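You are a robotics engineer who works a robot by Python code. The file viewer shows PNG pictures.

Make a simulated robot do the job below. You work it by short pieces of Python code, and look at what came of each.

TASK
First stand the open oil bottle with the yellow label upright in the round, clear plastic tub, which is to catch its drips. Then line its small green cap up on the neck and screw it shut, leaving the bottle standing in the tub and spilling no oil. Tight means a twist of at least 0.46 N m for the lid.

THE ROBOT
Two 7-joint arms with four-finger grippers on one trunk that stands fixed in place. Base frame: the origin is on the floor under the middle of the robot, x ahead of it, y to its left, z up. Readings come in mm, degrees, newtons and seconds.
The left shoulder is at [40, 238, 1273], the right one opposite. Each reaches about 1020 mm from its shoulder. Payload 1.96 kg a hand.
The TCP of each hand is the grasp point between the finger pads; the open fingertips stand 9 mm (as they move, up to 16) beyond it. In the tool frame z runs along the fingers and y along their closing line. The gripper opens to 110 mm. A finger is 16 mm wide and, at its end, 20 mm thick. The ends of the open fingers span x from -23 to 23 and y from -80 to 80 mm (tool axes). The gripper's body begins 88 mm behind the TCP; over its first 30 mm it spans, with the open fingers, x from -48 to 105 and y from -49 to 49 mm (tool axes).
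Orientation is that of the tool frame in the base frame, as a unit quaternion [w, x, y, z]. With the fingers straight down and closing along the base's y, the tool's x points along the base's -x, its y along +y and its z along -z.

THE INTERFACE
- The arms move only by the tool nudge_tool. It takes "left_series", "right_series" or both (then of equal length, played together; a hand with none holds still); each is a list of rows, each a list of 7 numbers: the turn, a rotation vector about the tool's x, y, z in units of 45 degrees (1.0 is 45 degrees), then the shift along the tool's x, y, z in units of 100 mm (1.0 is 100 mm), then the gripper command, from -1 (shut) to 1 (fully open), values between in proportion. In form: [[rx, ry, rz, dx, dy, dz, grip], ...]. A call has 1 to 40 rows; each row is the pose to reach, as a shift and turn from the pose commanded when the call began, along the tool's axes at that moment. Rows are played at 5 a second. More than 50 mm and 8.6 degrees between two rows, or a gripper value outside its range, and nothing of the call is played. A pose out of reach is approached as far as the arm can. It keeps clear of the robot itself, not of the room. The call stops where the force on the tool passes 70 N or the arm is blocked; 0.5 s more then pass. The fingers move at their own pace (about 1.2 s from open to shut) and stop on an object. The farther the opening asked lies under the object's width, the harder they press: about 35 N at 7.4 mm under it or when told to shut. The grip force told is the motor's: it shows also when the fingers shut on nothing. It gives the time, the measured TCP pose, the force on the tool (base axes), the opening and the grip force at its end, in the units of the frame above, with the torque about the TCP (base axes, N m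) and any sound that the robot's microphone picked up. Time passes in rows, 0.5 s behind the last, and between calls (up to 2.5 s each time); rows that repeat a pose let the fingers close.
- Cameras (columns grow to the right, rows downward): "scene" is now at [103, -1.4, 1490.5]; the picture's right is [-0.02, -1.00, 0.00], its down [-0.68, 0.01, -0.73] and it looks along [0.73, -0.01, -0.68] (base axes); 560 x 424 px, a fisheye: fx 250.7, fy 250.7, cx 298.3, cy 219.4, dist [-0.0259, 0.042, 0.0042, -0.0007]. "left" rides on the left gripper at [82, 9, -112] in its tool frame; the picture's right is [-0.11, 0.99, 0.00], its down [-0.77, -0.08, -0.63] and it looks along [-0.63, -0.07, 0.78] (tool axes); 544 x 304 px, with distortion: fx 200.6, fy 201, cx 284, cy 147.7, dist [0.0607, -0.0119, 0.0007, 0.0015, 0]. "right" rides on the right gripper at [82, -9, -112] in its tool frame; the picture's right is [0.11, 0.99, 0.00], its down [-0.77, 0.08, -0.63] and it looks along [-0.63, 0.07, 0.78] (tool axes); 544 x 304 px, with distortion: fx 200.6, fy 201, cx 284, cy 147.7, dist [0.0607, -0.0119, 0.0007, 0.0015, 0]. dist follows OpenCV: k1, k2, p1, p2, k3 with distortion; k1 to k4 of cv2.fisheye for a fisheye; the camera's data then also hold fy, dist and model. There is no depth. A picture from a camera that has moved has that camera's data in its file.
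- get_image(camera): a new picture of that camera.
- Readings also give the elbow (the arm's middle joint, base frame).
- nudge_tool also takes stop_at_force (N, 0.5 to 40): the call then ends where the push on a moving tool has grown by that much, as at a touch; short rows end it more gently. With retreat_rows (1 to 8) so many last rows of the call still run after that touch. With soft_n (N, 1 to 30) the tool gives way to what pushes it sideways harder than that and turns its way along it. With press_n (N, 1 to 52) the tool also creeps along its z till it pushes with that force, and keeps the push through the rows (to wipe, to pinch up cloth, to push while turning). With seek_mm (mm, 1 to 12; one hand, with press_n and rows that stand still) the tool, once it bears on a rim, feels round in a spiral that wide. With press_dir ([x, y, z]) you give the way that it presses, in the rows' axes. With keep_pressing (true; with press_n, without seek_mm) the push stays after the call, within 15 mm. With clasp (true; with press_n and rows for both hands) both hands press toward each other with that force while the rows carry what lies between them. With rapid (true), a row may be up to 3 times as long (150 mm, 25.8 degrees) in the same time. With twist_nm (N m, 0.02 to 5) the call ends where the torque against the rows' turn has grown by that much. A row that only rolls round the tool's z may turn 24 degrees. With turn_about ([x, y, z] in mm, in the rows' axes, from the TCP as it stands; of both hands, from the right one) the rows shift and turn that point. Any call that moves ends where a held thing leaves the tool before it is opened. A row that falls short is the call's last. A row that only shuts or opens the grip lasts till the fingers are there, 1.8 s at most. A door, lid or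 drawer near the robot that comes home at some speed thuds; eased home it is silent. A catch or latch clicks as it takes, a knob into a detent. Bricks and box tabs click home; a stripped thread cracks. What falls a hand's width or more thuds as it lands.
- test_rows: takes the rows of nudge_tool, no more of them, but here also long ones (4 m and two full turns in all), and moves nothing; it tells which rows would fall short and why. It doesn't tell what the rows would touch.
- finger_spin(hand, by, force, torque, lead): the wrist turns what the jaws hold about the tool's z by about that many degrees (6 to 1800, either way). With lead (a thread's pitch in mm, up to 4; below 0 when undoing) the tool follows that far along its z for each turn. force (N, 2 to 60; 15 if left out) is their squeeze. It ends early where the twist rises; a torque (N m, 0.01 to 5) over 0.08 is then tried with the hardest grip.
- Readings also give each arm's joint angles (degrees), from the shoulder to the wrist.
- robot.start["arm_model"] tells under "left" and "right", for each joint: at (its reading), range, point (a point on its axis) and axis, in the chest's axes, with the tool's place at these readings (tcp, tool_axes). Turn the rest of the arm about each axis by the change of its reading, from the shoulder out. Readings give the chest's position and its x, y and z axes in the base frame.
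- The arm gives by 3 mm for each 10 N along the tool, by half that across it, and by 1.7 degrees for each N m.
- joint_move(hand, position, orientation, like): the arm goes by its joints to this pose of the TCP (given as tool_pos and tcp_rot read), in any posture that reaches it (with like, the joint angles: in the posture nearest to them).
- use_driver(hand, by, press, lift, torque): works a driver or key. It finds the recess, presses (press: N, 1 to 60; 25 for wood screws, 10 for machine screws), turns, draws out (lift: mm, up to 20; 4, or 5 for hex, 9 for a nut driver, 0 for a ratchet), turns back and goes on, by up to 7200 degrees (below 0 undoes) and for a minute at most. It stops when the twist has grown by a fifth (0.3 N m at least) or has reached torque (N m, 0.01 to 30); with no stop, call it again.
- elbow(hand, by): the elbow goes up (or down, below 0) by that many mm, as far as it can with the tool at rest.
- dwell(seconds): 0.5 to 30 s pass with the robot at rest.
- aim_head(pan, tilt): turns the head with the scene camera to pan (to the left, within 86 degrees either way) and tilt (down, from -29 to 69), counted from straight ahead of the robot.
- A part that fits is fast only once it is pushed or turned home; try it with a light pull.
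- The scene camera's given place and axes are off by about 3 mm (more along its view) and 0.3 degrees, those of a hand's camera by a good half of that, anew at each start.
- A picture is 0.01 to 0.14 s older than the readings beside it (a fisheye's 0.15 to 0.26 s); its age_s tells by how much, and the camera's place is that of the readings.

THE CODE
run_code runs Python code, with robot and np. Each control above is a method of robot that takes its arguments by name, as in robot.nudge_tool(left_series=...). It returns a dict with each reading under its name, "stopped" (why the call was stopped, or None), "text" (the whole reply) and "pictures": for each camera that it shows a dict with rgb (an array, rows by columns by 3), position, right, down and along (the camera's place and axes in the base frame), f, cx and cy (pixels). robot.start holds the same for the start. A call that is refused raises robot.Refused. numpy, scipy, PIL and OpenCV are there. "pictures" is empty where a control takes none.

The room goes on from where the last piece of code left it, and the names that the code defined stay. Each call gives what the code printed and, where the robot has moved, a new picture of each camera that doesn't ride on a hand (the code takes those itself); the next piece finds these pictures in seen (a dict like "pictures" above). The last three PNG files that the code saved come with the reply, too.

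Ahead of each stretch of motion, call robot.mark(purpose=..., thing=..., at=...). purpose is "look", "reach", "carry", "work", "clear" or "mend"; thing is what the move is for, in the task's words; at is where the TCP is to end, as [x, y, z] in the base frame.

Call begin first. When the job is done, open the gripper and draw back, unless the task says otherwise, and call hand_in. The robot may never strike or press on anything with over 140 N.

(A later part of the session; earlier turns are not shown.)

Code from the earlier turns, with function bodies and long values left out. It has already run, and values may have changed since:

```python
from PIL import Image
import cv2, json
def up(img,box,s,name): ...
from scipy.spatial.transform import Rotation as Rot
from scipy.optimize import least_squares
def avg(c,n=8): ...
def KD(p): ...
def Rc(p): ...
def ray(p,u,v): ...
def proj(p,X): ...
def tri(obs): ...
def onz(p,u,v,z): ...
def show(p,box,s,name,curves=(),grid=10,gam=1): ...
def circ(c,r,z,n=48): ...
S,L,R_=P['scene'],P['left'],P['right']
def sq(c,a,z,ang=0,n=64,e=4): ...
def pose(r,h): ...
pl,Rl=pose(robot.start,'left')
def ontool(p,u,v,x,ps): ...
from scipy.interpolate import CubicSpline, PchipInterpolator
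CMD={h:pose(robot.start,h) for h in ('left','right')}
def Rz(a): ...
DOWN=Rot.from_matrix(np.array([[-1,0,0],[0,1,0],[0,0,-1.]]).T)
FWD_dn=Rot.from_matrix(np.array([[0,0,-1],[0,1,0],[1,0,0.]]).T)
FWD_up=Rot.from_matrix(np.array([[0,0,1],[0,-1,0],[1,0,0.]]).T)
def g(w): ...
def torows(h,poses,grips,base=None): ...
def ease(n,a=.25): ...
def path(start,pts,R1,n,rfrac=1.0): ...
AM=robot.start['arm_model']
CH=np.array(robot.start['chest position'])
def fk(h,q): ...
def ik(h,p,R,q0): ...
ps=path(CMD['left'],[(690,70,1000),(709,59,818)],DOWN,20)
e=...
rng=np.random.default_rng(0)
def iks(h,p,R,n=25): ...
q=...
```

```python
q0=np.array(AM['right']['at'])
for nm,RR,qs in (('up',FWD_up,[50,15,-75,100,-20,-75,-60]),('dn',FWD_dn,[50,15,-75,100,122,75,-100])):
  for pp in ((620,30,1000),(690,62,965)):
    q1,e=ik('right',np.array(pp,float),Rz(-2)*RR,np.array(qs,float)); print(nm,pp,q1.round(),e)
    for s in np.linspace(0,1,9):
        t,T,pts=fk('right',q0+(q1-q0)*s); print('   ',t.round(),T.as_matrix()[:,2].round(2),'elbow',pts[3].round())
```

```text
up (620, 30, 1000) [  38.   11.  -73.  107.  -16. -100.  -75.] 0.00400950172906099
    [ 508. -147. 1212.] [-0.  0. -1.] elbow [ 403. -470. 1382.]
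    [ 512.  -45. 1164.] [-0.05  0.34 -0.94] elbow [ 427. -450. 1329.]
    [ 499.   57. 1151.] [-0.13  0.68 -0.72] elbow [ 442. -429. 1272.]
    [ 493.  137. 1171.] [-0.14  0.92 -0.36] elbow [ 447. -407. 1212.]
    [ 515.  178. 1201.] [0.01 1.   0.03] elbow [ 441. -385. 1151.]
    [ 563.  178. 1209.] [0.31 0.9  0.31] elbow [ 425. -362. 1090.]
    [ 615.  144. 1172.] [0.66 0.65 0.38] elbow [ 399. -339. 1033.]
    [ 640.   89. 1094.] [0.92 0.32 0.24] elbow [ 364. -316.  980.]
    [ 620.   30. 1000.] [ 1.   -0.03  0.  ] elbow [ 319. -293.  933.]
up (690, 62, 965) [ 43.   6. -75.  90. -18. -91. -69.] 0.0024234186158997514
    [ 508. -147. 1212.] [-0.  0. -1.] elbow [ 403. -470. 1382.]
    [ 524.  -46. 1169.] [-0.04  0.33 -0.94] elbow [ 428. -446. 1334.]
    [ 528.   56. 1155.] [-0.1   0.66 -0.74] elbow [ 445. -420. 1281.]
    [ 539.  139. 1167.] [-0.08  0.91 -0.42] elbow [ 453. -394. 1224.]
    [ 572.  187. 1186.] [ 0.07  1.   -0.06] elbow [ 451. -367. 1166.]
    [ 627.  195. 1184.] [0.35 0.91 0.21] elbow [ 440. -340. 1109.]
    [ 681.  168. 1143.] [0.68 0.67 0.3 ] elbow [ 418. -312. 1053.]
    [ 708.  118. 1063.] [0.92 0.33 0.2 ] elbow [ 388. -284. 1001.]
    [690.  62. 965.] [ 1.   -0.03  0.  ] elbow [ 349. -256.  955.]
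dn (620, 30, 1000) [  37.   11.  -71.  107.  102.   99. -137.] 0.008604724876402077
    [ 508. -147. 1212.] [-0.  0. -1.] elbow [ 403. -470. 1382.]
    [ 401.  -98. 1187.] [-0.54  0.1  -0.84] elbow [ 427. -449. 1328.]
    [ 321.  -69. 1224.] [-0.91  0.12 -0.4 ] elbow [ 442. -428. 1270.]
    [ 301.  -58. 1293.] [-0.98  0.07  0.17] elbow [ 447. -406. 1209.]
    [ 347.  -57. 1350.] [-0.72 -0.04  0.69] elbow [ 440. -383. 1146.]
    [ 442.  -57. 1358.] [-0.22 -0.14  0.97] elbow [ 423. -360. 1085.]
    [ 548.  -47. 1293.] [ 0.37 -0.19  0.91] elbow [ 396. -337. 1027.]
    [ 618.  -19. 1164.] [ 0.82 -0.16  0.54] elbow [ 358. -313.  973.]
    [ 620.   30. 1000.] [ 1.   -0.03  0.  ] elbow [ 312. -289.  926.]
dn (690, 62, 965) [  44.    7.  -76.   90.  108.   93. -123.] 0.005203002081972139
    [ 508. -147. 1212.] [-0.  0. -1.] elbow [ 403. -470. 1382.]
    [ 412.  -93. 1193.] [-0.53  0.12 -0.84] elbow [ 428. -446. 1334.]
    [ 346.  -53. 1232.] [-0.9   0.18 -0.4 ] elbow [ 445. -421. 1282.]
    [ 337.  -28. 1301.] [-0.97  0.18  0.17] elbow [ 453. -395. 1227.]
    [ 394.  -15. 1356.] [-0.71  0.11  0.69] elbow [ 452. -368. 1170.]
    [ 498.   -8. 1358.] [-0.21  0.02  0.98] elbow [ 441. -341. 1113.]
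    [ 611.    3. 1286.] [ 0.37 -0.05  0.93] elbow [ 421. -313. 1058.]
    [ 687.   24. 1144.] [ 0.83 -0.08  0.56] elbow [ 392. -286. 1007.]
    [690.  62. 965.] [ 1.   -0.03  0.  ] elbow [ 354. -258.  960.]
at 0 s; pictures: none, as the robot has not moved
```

```python
ps=path(CMD['right'],[(680,45,1000),(709,59,818)],DOWN,20)
print(robot.test_rows(right_series=torows('right',ps,1))['text'])
q=np.array(AM['right']['at'])
for p,R in ps: q,e=ik('right',p,R,q)
print(q,e,fk('right',q)[2])
for p,R in path(ps[-1],[(700,40,950),(690,-200,1130),(709,-62,1075)],DOWN,12):
    q,e=ik('right',p,R,q)
print(q,e)
q0=np.array(AM['left']['at'])
for pp in ((660,65,1000),(690,62,965)):
    q1,e=ik('left',np.array(pp,float),Rz(-2)*FWD_up,np.array([50,25,-75,100,-20,-65,-60.])); print(pp,q1.round(),e)
    for s in np.linspace(0,1,9):
        t,T,pts=fk('left',q0+(q1-q0)*s); print('   ',t.round(),T.as_matrix()[:,2].round(2),'elbow',pts[3].round())
for pp,y in (((818,59,960),-2),((818,59,1035),-2),((709,-62,1035),-15),((709,-62,960),-15)):
    q1,e=ik('left',np.array(pp,float),Rz(y)*FWD_up,q1); print(pp,q1.round(),e,fk('left',q1)[2][3])
```

```text
every row is in reach
[  72.4    -6.58  -94.04   37.4  -125.64   89.37 -160.51] 0.00043862073618466306 [[  40.6  -161.4  1273.7 ]
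 [  40.6  -238.6  1273.7 ]
 [ 166.33 -223.41 1233.77]
 [ 455.33 -155.16 1139.77]
 [ 551.72 -102.79 1106.18]
 [ 709.03   59.01 1045.8 ]
 [ 708.99   59.07  990.8 ]]
[  94.24   14.41  -93.47   67.65 -120.1   108.56 -161.74] 0.00037848177566054286
(660, 65, 1000) [ 42.  25. -73. 111. -14. -88. -72.] 0.004342819408615491
    [ 462.  255. 1221.] [-0. -0. -1.] elbow [ 321.  564. 1385.]
    [ 485.  163. 1180.] [-0.01 -0.31 -0.95] elbow [ 352.  546. 1347.]
    [ 492.   65. 1164.] [-0.06 -0.63 -0.77] elbow [ 376.  527. 1301.]
    [ 502.  -15. 1176.] [-0.05 -0.89 -0.46] elbow [ 392.  508. 1251.]
    [ 531.  -63. 1198.] [ 0.08 -0.99 -0.11] elbow [ 399.  488. 1196.]
    [ 581.  -71. 1203.] [ 0.33 -0.93  0.18] elbow [ 396.  467. 1139.]
    [ 636.  -44. 1170.] [ 0.65 -0.71  0.29] elbow [ 383.  445. 1081.]
    [ 669.    7. 1096.] [ 0.9  -0.39  0.2 ] elbow [ 359.  423. 1026.]
    [ 660.   65. 1000.] [ 1.   -0.03  0.  ] elbow [325. 400. 974.]
(690, 62, 965) [ 43.  24. -75. 103. -18. -83. -69.] 0.0027113073874917982
    [ 462.  255. 1221.] [-0. -0. -1.] elbow [ 321.  564. 1385.]
    [ 492.  165. 1180.] [-0.01 -0.3  -0.95] elbow [ 352.  545. 1347.]
    [ 508.   71. 1161.] [-0.04 -0.62 -0.79] elbow [ 378.  525. 1302.]
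    [ 526.   -9. 1166.] [-0.02 -0.87 -0.5 ] elbow [ 395.  505. 1252.]
    [ 562.  -58. 1179.] [ 0.11 -0.98 -0.16] elbow [ 402.  483. 1197.]
    [ 614.  -69. 1176.] [ 0.36 -0.93  0.11] elbow [ 400.  460. 1139.]
    [ 668.  -45. 1139.] [ 0.66 -0.72  0.23] elbow [ 388.  437. 1082.]
    [ 700.    4. 1063.] [ 0.9  -0.4   0.17] elbow [ 364.  413. 1026.]
    [690.  62. 965.] [ 1.   -0.03  0.  ] elbow [331. 389. 974.]
(818, 59, 960) [ 53.  18. -77.  78. -21. -66. -64.] 0.004724763589920772 [ 388.55  340.67 1018.17]
(818, 59, 1035) [ 57.  20. -74.  86. -11. -70. -71.] 0.0028774290537793065 [ 403.37  356.63 1047.36]
(709, -62, 1035) [ 53.  16. -78. 100. -11. -75. -75.] 0.0016423093852136548 [ 393.51  328.16 1020.27]
(709, -62, 960) [ 50.  15. -82.  92. -21. -71. -68.] 0.002977052477951721 [375.26 320.87 994.35]
at 0 s; pictures: scene
```

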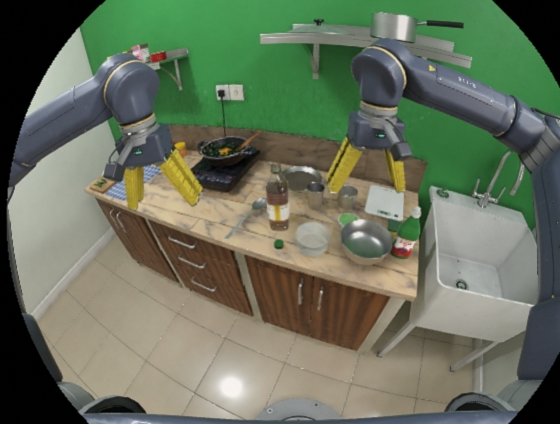

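```python
LAST=[robot.start]
def rep(r,hs=('left','right')):
    print('t',r['time'],'stopped',r['stopped'])
    for h in hs:
        p,R=pose(r,h); M=R.as_matrix()
        print(h,p,'z',np.round(M[:,2],4).tolist(),'x',np.round(M[:,0],4).tolist(),'F',r[h+'_ft_force'],'T',r[h+'_torque'],'w',r[h+'_gripper_width'],'gf',r[h+'_grasp_force'],'q',r[h+'_joint angles'])
    for k in r:
        if 'sound' in k: print(k,r[k])
def go(h,poses,grips,**kw):
    r=robot.nudge_tool(**{h+'_series':torows(h,poses,grips)},**kw)
    CMD[h]=(np.array(poses[-1][0],float),poses[-1][1]) if not r['stopped'] and not kw.get('press_n') and not kw.get('soft_n') else pose(r,h)
    LAST[0]=r; rep(r,(h,)); return r
RC=Rz(-4)*DOWN
robot.mark(purpose='reach',thing='small green cap',at=[709,59,819])
n=14
ps=path(CMD['right'],[(650,10,1065),(697,54,950)],RC,n)
r=go('right',ps,np.linspace(1,g(62),n))
print(r['text'])
R1=avg('right'); 
show(R1,(0,0,544,304),2,'a.png',grid=50)
show(R1,(200,20,380,200),6,'b.png',[circ((709,59),17,815)]);
```

```text
t 3.2 stopped None
right [698.2  52.9 947.8] z [-0.0001, -0.004, -1.0] x [-0.998, 0.064, -0.0001] F [-0.2, 0.4, -0.2] T [-0.03, 0.03, 0.0] w 63.3 gf 2.8 q [83.4, 0.6, -93.8, 56.2, -124.4, 100.2, -151.1]
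time: 3.2
left_tool_pos: [462.5, 255.5, 1219.5]
left_tcp_rot: [0.0, -0.023, 1.0, -0.001]
left_ft_force: [-0.4, -0.3, -0.3]
left_torque: [-0.01, -0.03, 0.02]
left_gripper_width: 110.0
left_grasp_force: 0.0
left_joint angles: [111.6, 51.5, -88.7, 120.2, -111.3, 122.3, -149.0]
left_elbow: [318.5, 566.0, 1387.3]
right_tool_pos: [698.2, 52.9, 947.8]
right_tcp_rot: [0.0, 0.032, 0.999, -0.002]
right_ft_force: [-0.2, 0.4, -0.2]
right_torque: [-0.03, 0.03, 0.0]
right_gripper_width: 63.3
right_grasp_force: 2.8
right_joint angles: [83.4, 0.6, -93.8, 56.2, -124.4, 100.2, -151.1]
right_elbow: [480.4, -210.9, 1219.1]
right joints allow a turn about the tool's z of: [340.0, -20.0]
chest position: [0.6, -0.3, 1273.7]
chest axes: [[1.0, 0.0, 0.0], [0.0, 1.0, 0.0], [0.0, 0.0, 1.0]]
head pan, tilt: [-0.9, 42.8]
at 3 s; pictures: scene, a.png, b.png
```

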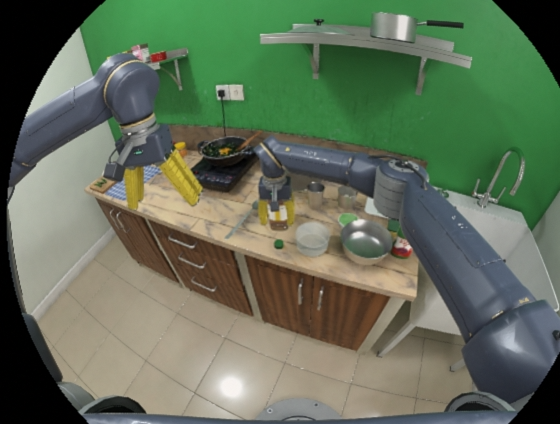

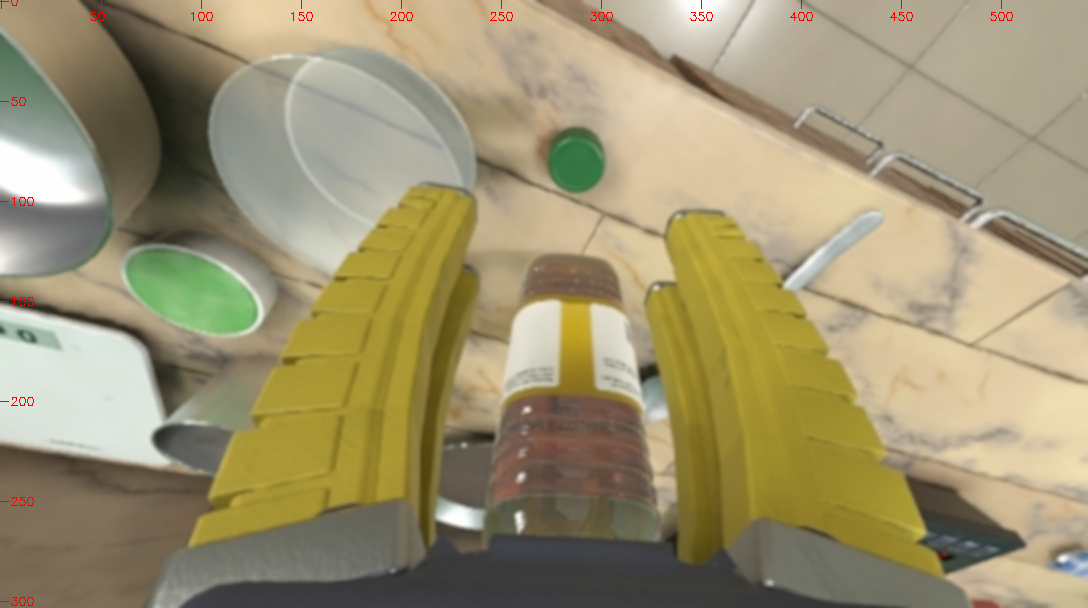

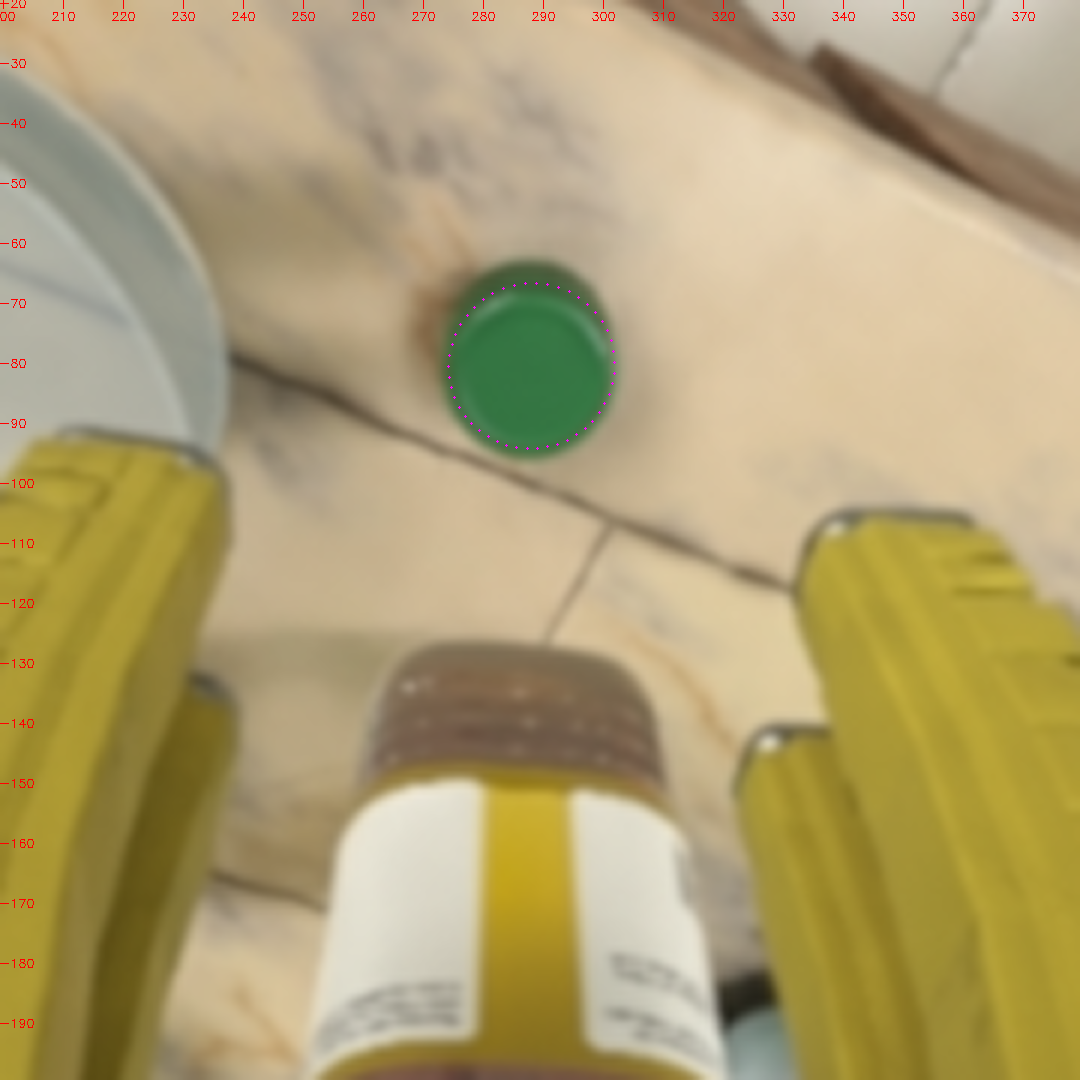

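```python
pr=pose(r,'right')
for uv in [(335,108),(333,118),(338,140),(345,160),(355,182),(360,210),(363,250),(361,106),(237,98),(228,125),(215,160),(208,200),(205,245),(210,92)]:
    print(uv,ontool(R1,*uv,23,pr))
print('junc',tri([(L,235.8,135.3),(R_,344,131),(R1,301.8,106.2)]),tri([(R_,344,131),(R1,301.8,106.2)]))
def ortho(p,z,x0,x1,y0,y1,st=1.):
    xs=np.arange(x1,x0,-st); ys=np.arange(y1,y0,-st); X,Y=np.meshgrid(xs,ys,indexing='ij')
    uv=proj(p,np.c_[X.ravel(),Y.ravel(),np.full(X.size,z)]).astype(np.float32)
    return cv2.remap(p['rgb'],uv[:,0].reshape(X.shape),uv[:,1].reshape(X.shape),cv2.INTER_CUBIC)
def hp(a):
    a=a.astype(np.float32).mean(2); return cv2.GaussianBlur(a,(0,0),2)-cv2.GaussianBlur(a,(0,0),9)
for nm,A,B,box in (('L-R1',L,R1,(730,790,110,290)),('L-R1b',L,R1,(760,860,230,300)),('R-R1',R_,R1,(640,688,5,65)),('R-R1b',R_,R1,(700,780,85,150)),('L-R1c',L,R1,(700,780,85,150))):
    sc=[(np.corrcoef(hp(ortho(A,z,*box)).ravel(),hp(ortho(B,z,*box)).ravel())[0,1],z) for z in np.arange(790,812,1.)]
    print(nm,max(sc))
cv=[sq((818,59),40,z,-3,e=3.3) for z in (861,933)]+[circ((710,-62),61,853),circ((709,-62),54,801)]
show(R1,(90,10,260,150),6,'a.png',cv)
show(R1,(225,110,350,280),6,'b.png',cv)
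print(tri([(R1,288,193),(L,222.7,171.8),(R_,345,166.6)]),tri([(R1,287.3,150.3),(L,228,155),(R_,339.3,149.5)]))
```

```text
(335, 108) [23.   31.99  6.54]
(333, 118) [23.   28.15 -6.66]
(338, 140) [ 23.    26.51 -28.78]
(345, 160) [ 23.    26.52 -43.91]
(355, 182) [ 23.    27.45 -56.89]
(360, 210) [ 23.    25.48 -69.93]
(363, 250) [ 23.    22.08 -83.64]
(361, 106) [23.   51.13 12.86]
(237, 98) [ 23.   -31.41   7.29]
(228, 125) [ 23.   -30.49 -23.9 ]
(215, 160) [ 23.   -30.14 -50.35]
(208, 200) [ 23.   -27.3  -69.83]
(205, 245) [ 23.   -23.78 -84.51]
(210, 92) [ 23.   -49.24  11.72]
junc (array([749.83,  80.56, 799.49]), [np.float64(0.30065244865764745), np.float64(0.4921031111116232), np.float64(0.507646461452242)]) (array([751.26,  81.4 , 796.76]), [np.float64(0.18745248928067268), np.float64(0.18745248928069805)])
L-R1 (np.float64(0.20779653304073178), np.float64(793.0))
L-R1b (np.float64(0.570495323960385), np.float64(805.0))
R-R1 (np.float64(0.7482132475021971), np.float64(790.0))
R-R1b (np.float64(0.45441060878766815), np.float64(791.0))
L-R1c (np.float64(0.7145088924139013), np.float64(797.0))
(array([779.96,  61.54, 930.75]), [np.float64(0.5166488027363906), np.float64(1.4232912011162242), np.float64(0.9772013858844169)]) (array([779.28,  61.28, 861.  ]), [np.float64(1.658640066135055), np.float64(0.4840591968483195), np.float64(2.132502259256832)])
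at 3 s; pictures: a.png, b.png
```

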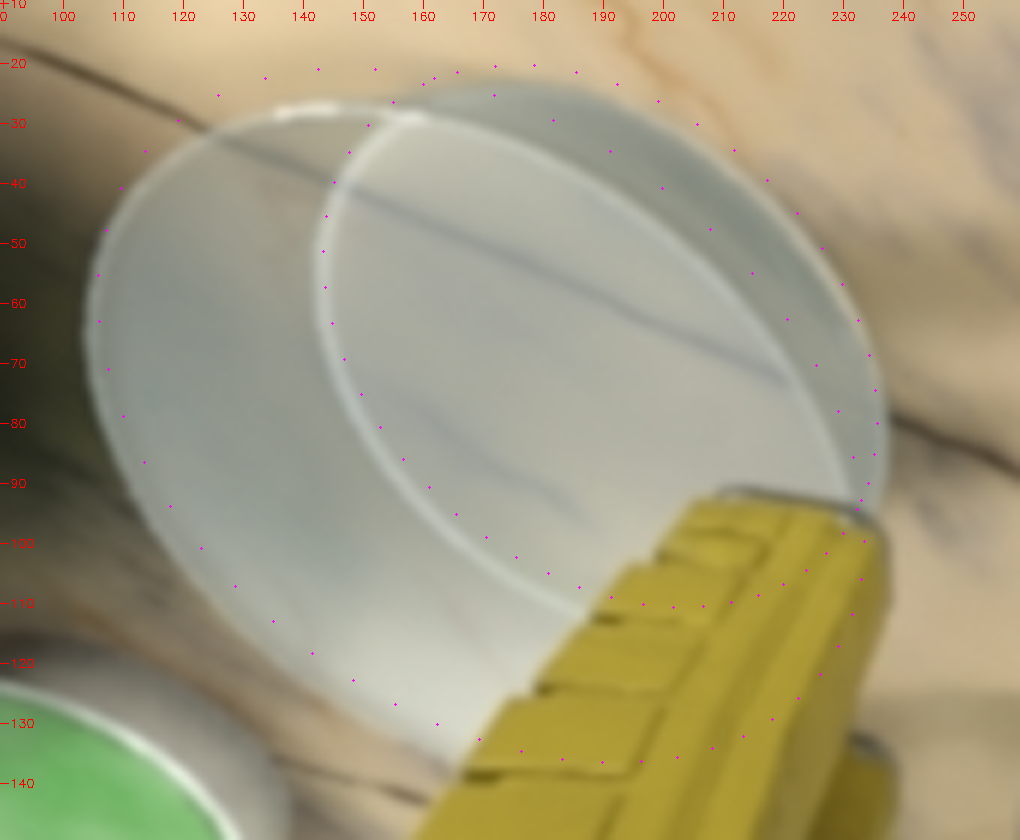

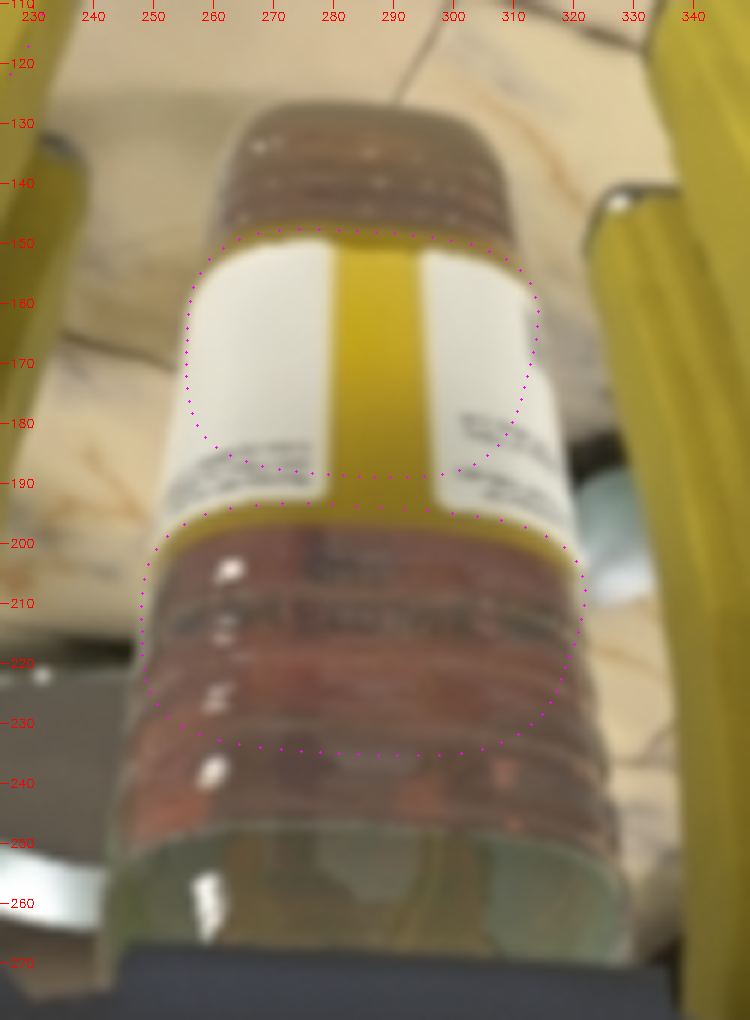

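```python
def fitc(obs,x0,fixz=None):
    def f(x):
        z=x[3] if fixz is None else fixz; o=[]
        for p,pts,w in obs:
            for u,v in pts: o.append(w*(np.linalg.norm(onz(p,u,v,z)[:2]-x[:2])-x[2]))
        return o
    s=least_squares(f,x0); return s.x,np.std(s.fun)
rim1=[(103.7,65),(106,49),(113,38.5),(125,30.5),(140,27.3),(157,28.5),(175,34),(195,46),(210,59),(222,74),(230,88),(108,89),(117,105),(130,119),(147,131),(163,138)]
bot1=[(142.3,55),(145.5,38),(146.5,74),(156.5,91),(172,104.5),(186,112),(175,23),(190,24.5),(210,34),(226,50),(235,67),(237.5,82)]
print(fitc([(R1,rim1,1),(R_,[(280.5,124),(325.3,122),(302,143),(303,103.5)],.5),(S,[(295.2,234),(329.3,234),(312,221),(312,247.7)],.4)],[710,-62,61,853]))
print(fitc([(R1,bot1,1)],[710,-62,55,800],800))
print(fitc([(R1,[(288,96),(278,92),(297,92.5),(273.3,82),(302.5,82)],1)],[709,59,17,815],815))
print(fitc([(R1,[(288,62.7),(279,66),(297.3,66.3),(274.3,75),(301.7,75)],1)],[709,59,17,815],799.5))
ps=path(CMD['right'],[(709,59.5,852)],RC,7)
r=go('right',ps,np.linspace(g(62),g(56),7))
R2=avg('right'); 
show(R2,(0,0,544,304),2,'a.png',grid=50)
show(R2,(220,40,360,180),7,'b.png',[circ((709,59),17.5,816),circ((709,59),17.5,799.5)]);
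```

```text
(array([715.5 , -64.01,  62.3 , 857.58]), np.float64(1.2310902308893272))
(array([714.04, -62.93,  56.99, 800.  ]), np.float64(0.38546825527114337))
(array([710.17,  58.8 ,  18.01, 815.  ]), np.float64(0.11149818594920122))
(array([709.9 ,  58.97,  17.83, 815.  ]), np.float64(0.066326356738797))
t 5.1 stopped None
right [710.4  59.3 853.3] z [-0.0001, -0.004, -1.0] x [-0.9977, 0.068, -0.0001] F [0.4, -0.7, -0.1] T [0.0, 0.0, 0.04] w 56.7 gf 3.0 q [75.8, -4.7, -95.4, 42.4, -124.1, 91.8, -154.8]
at 5 s; pictures: scene, a.png, b.png
```

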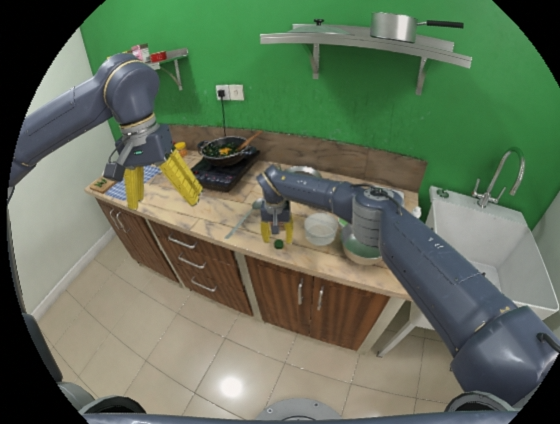

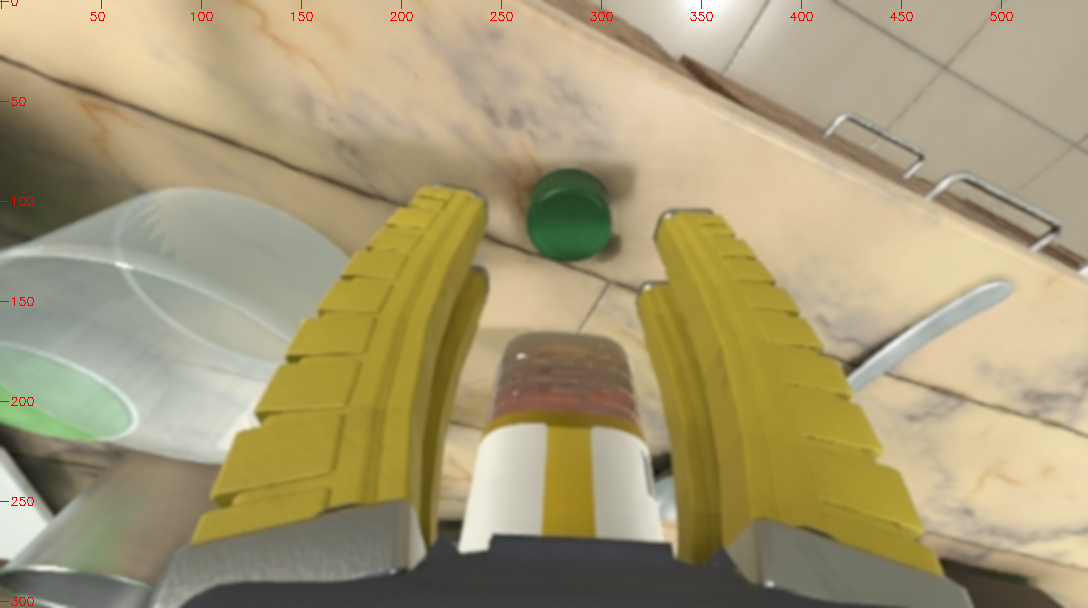

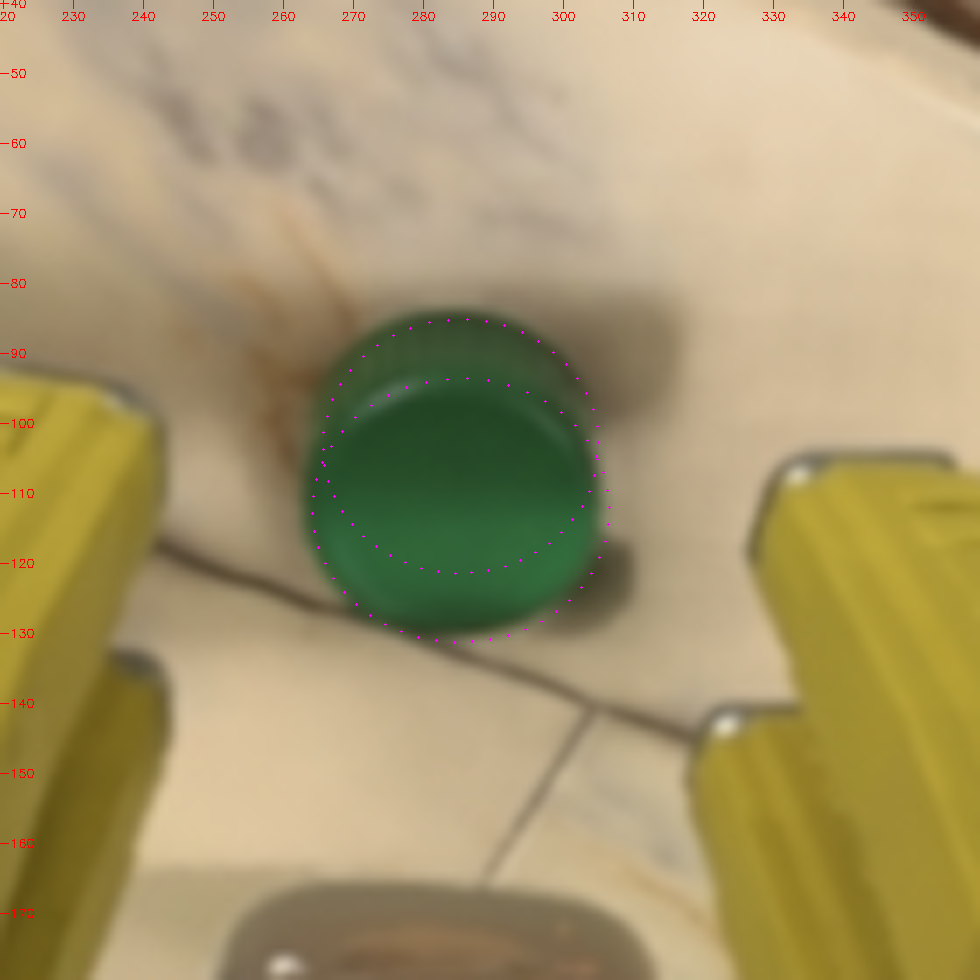

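```python
print('junc',tri([(L,235.8,135.3),(R_,344,131),(R1,301.8,106.2),(R2,304.2,140.7)]),tri([(R1,301.8,106.2),(R2,304.2,140.7)]),tri([(L,235.8,135.3),(R2,304.2,140.7)]))
for nm,A,B,box in (('R2-R1',R2,R1,(640,688,5,65)),('R2-R1b',R2,R1,(680,715,85,140)),('R2-R',R2,R_,(640,688,5,65)),('R2-L',R2,L,(640,688,5,65)),('R2-L',R2,L,(720,760,130,200))):
    sc=[(np.corrcoef(hp(ortho(A,z,*box)).ravel(),hp(ortho(B,z,*box)).ravel())[0,1],z) for z in np.arange(780,812,1.)]
    print(nm,max(sc))
for z in (796,798,800):
    print(fitc([(R2,[(284.5,83.7),(273,87.2),(296,87.7),(266,95),(302,95)],1)],[709,59,17,815],z))
    print(fitc([(R2,[(284,130.6),(270,125.7),(298,126),(263,112),(305.6,112)],1)],[709,59,17,815],z+15))
print(R2['position'],R1['position'],pose(r,'right')[0]+pose(r,'right')[1].apply([82,-9,-112]),pr[0]+pr[1].apply([82,-9,-112]))
L2=avg('left'); show(L2,(170,90,290,210),8,'a.png')
S2=avg('scene'); show(S2,(240,155,340,265),9,'b.png');
```

```text
junc (array([749.85,  80.47, 798.99]), [np.float64(0.541447464815865), np.float64(0.1593624599130253), np.float64(0.729894852713207), np.float64(0.817479736708299)]) (array([753.7 ,  81.45, 792.54]), [np.float64(0.40452687178362645), np.float64(0.40452687178364966)]) (array([750.04,  80.14, 798.5 ]), [np.float64(0.6089216264635083), np.float64(0.608921626463491)])
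R2-R1 (np.float64(0.895390373501893), np.float64(788.0))
R2-R1b (np.float64(0.6179280487205011), np.float64(780.0))
R2-R (np.float64(0.7938741949344958), np.float64(797.0))
R2-L (np.float64(0.7750353361803385), np.float64(799.0))
R2-L (np.float64(0.34211642529977115), np.float64(806.0))
(array([709.35,  57.85,  17.53, 815.  ]), np.float64(0.08488598569338851))
(array([711.06,  58.17,  18.13, 815.  ]), np.float64(0.042096161990269956))
(array([708.35,  57.82,  17.32, 815.  ]), np.float64(0.08386877796152048))
(array([709.94,  58.13,  17.89, 815.  ]), np.float64(0.04154190081463804))
(array([707.36,  57.79,  17.11, 815.  ]), np.float64(0.08285157021795952))
(array([708.82,  58.09,  17.65, 815.  ]), np.float64(0.04098763895364941))
[626.1  55.2 962.9] [ 615.6   50.8 1059.6] [627.99  56.34 965.32] [ 615.81   49.61 1059.82]
at 5 s; pictures: a.png, b.png
```

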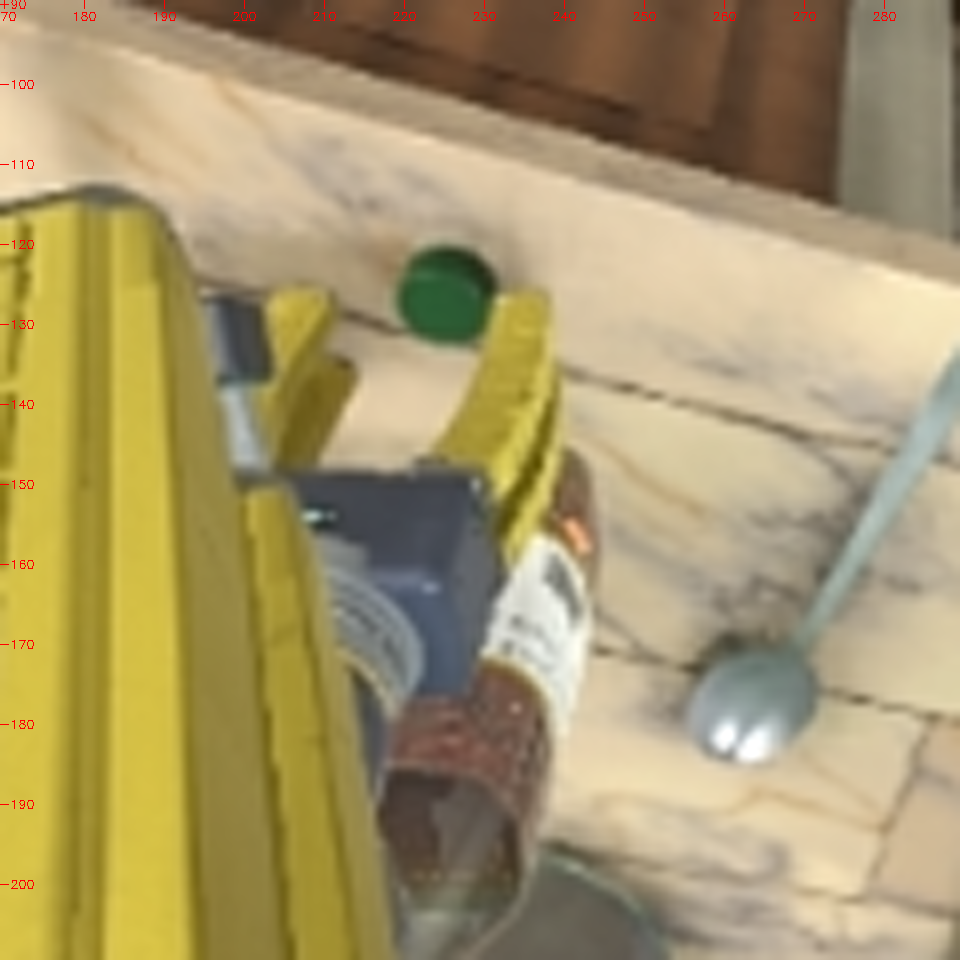

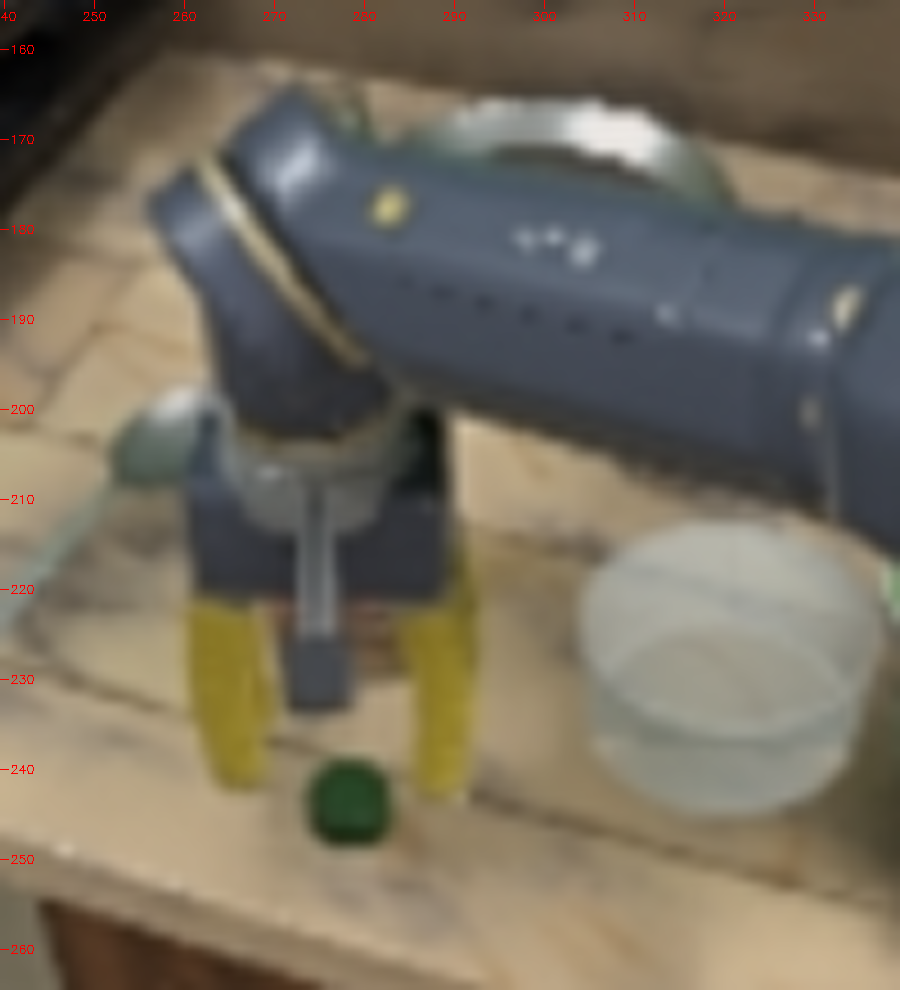

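```python
show(S2,(240,150,430,280),6,'a.png')
show(S,(240,150,430,280),6,'b.png')
print(fitc([(S2,[(303.8,224),(337.6,224),(321,212),(321,236.6)],1)],[750,-100,61,853],857))
show(R2,(0,70,200,250),5,'c.png',[circ((760,-102),62,857),circ((760,-102),57,799.5)]);
```

```text
(array([763.15, -94.46,  63.75, 853.  ]), np.float64(1.4424411245454325))
at 5 s; pictures: a.png, b.png, c.png
```

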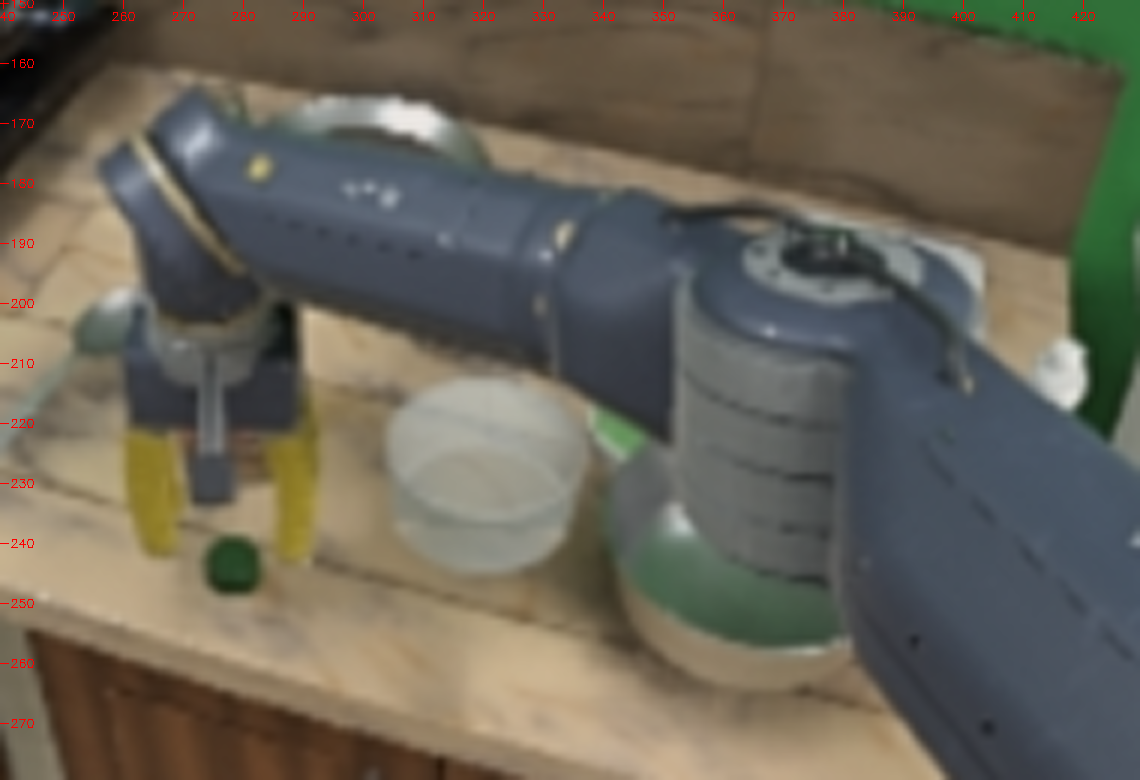

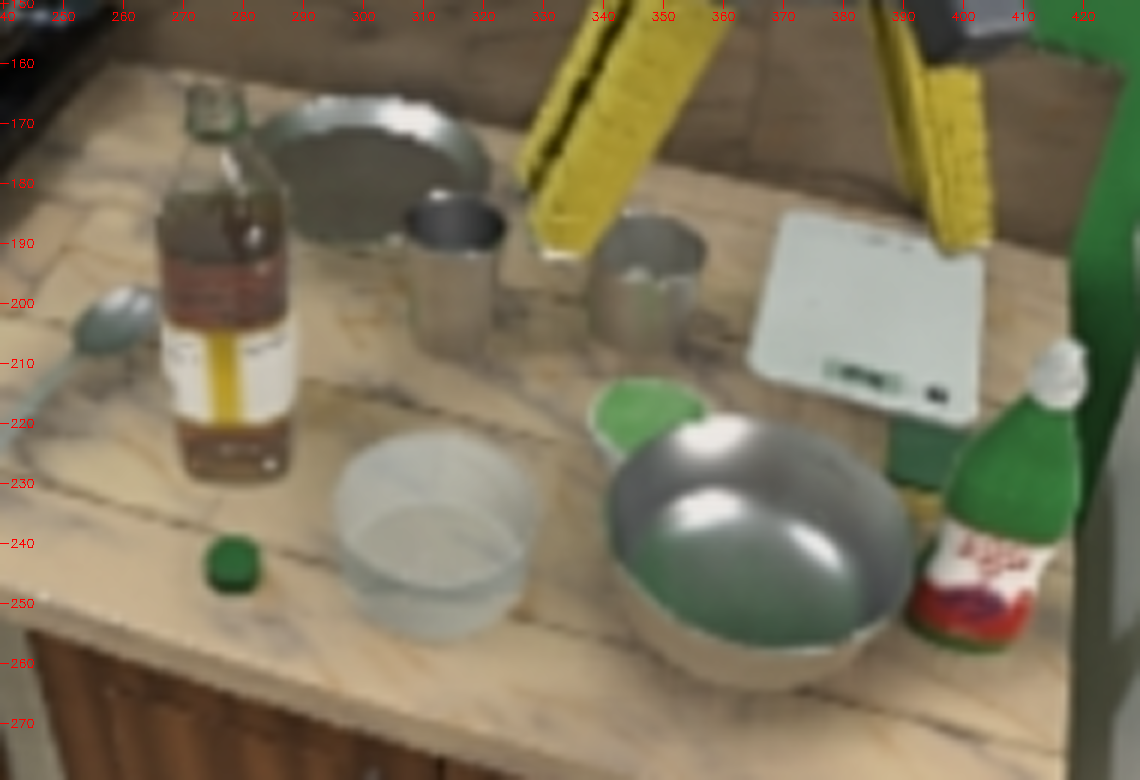

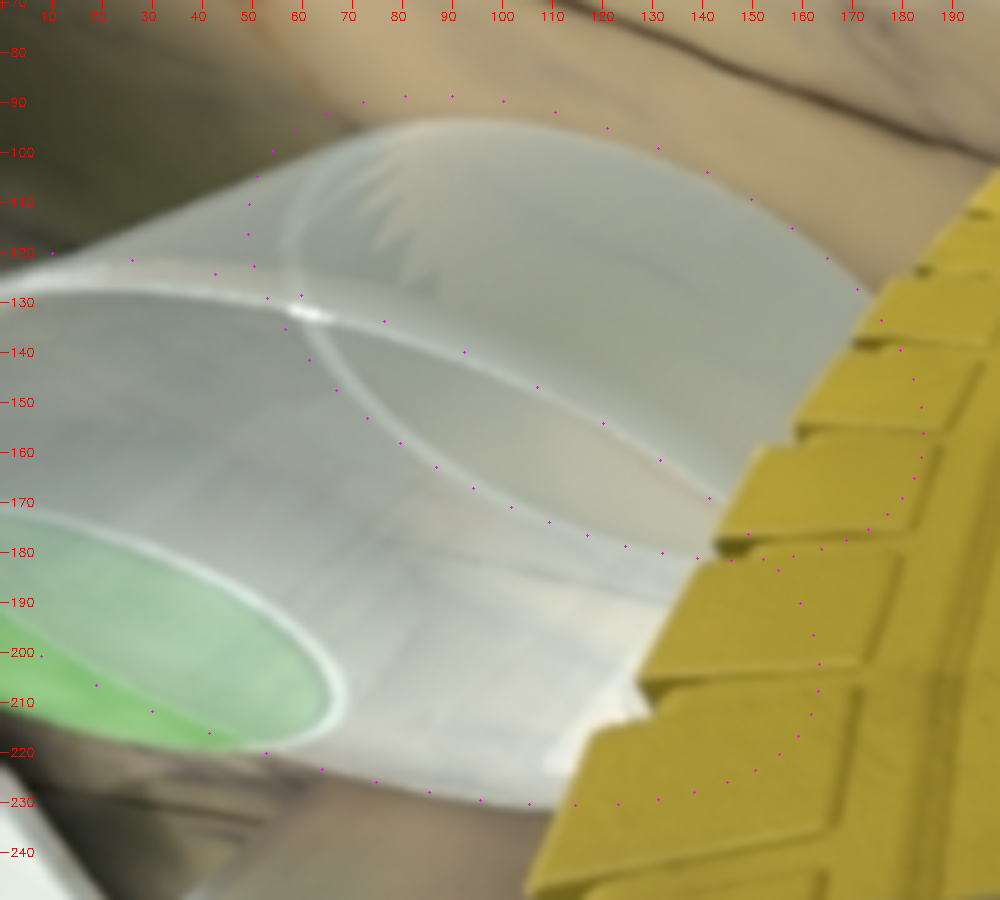

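```python
ps=path(CMD['right'],[(709.3,59.3,818.5)],RC,5)
r=go('right',ps,np.linspace(g(56),g(46),5),stop_at_force=6)
if not r['stopped']:
    r=go('right',[CMD['right']],g(26))
R3=avg('right'); PR3=pose(r,'right')
show(R3,(210,70,360,190),7,'b.png',[circ((709,58.3),17.5,815),circ((709,58.3),17.5,799)]);
```

```text
t 6.8 stopped None
right [709.   58.4 817.8] z [-0.0041, -0.0019, -1.0] x [-0.9975, 0.07, 0.0039] F [0.5, -0.9, 0.4] T [-0.03, 0.03, 0.04] w 47.1 gf 3.2 q [73.0, -6.8, -95.7, 36.9, -123.7, 89.0, -156.7]
t 7.6 stopped None
right [709.3  59.6 818.6] z [-0.0041, -0.0019, -1.0] x [-0.9975, 0.07, 0.0039] F [0.5, 0.3, -0.2] T [0.04, 0.0, 0.01] w 27.2 gf 3.8 q [73.0, -7.0, -95.6, 36.3, -123.6, 88.9, -157.0]
at 8 s; pictures: scene, b.png
```

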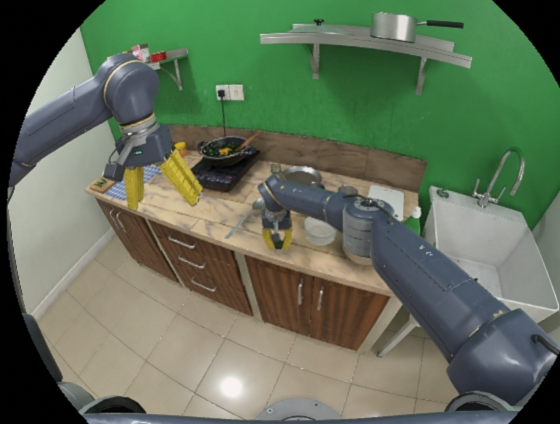

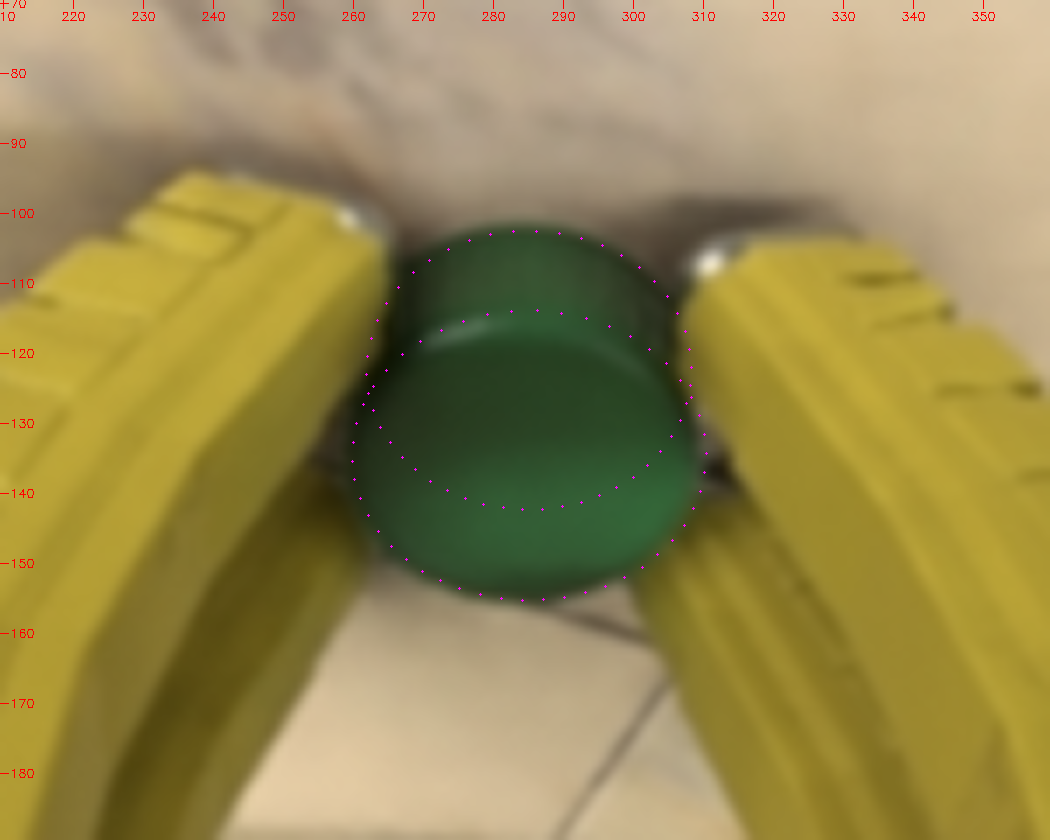

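```python
for uv in [(316,103),(330,103),(242,94),(258,98),(307,115),(265,108)]: print(uv,ontool(R3,*uv,23,PR3),ontool(R3,*uv,15,PR3))
r=go('right',[(np.array([709.3,59.3,816.7]),RC)]*4,-1)
R3=avg('right'); PR3=pose(r,'right')
show(R3,(210,70,360,190),7,'b.png',[circ((709,58.3),17.5,815),circ((709,58.3),17.5,799)]);
```

```text
(316, 103) [23.   16.69 12.23] [15.   20.42 28.9 ]
(330, 103) [23.   26.43 14.23] [15.   31.5  31.17]
(242, 94) [ 23.   -32.11  14.35] [ 15.   -35.05  31.3 ]
(258, 98) [ 23.   -21.4   11.02] [ 15.   -22.87  27.52]
(307, 115) [23.    9.21 -4.76] [15.   11.93  9.58]
(265, 108) [ 23.   -15.98  -1.23] [ 15.   -16.72  13.6 ]
t 8.5 stopped None
right [709.5  59.7 818.2] z [-0.0041, -0.0039, -1.0] x [-0.9977, 0.068, 0.0039] F [-0.6, -1.5, 4.1] T [-0.01, -0.03, 0.03] w 22.7 gf 36.5 q [72.9, -7.1, -95.7, 36.2, -123.6, 88.9, -157.1]
at 9 s; pictures: scene, b.png
```

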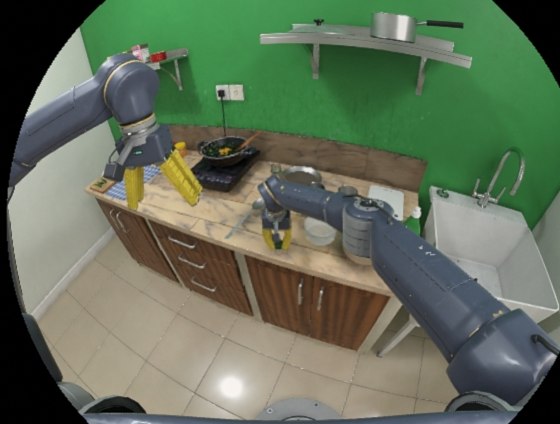

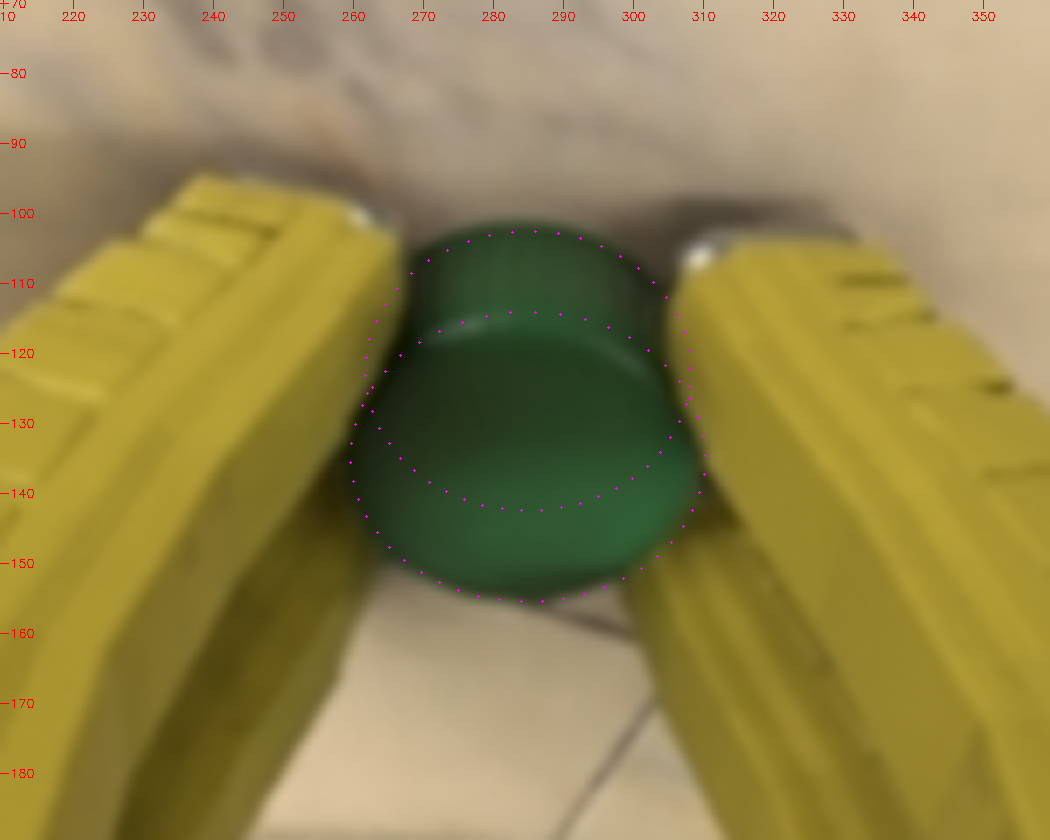

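```python
robot.mark(purpose='carry',thing='small green cap',at=[700,-260,1130])
ps=path(CMD['right'],[(706,58,845)],RC,3)
r=go('right',ps,-1)
R4=avg('right'); PR4=pose(r,'right')
def tcirc(ps_,r_,z,c=(0,0)): return ps_[0]+ps_[1].apply(circ(c,r_,z))
def campose(p,h='right'):
    Rt=np.array([[0.11,0.99,0],[-0.77,0.08,-0.63],[-0.63,0.07,0.78]]).T
    return None
a=show(R3,(240,85,330,170),6,None); b=show(R4,(240,85,330,170),6,None)
Image.fromarray(np.hstack([a,b])).save('a.png')
```

```text
t 9.4 stopped None
right [706.   57.5 843.6] z [-0.0001, -0.002, -1.0] x [-0.9975, 0.07, -0.0001] F [-0.7, -0.5, -0.2] T [0.02, 0.02, -0.02] w 22.3 gf 36.5 q [74.5, -4.2, -93.7, 43.3, -126.5, 92.2, -154.4]
at 9 s; pictures: scene, a.png
```

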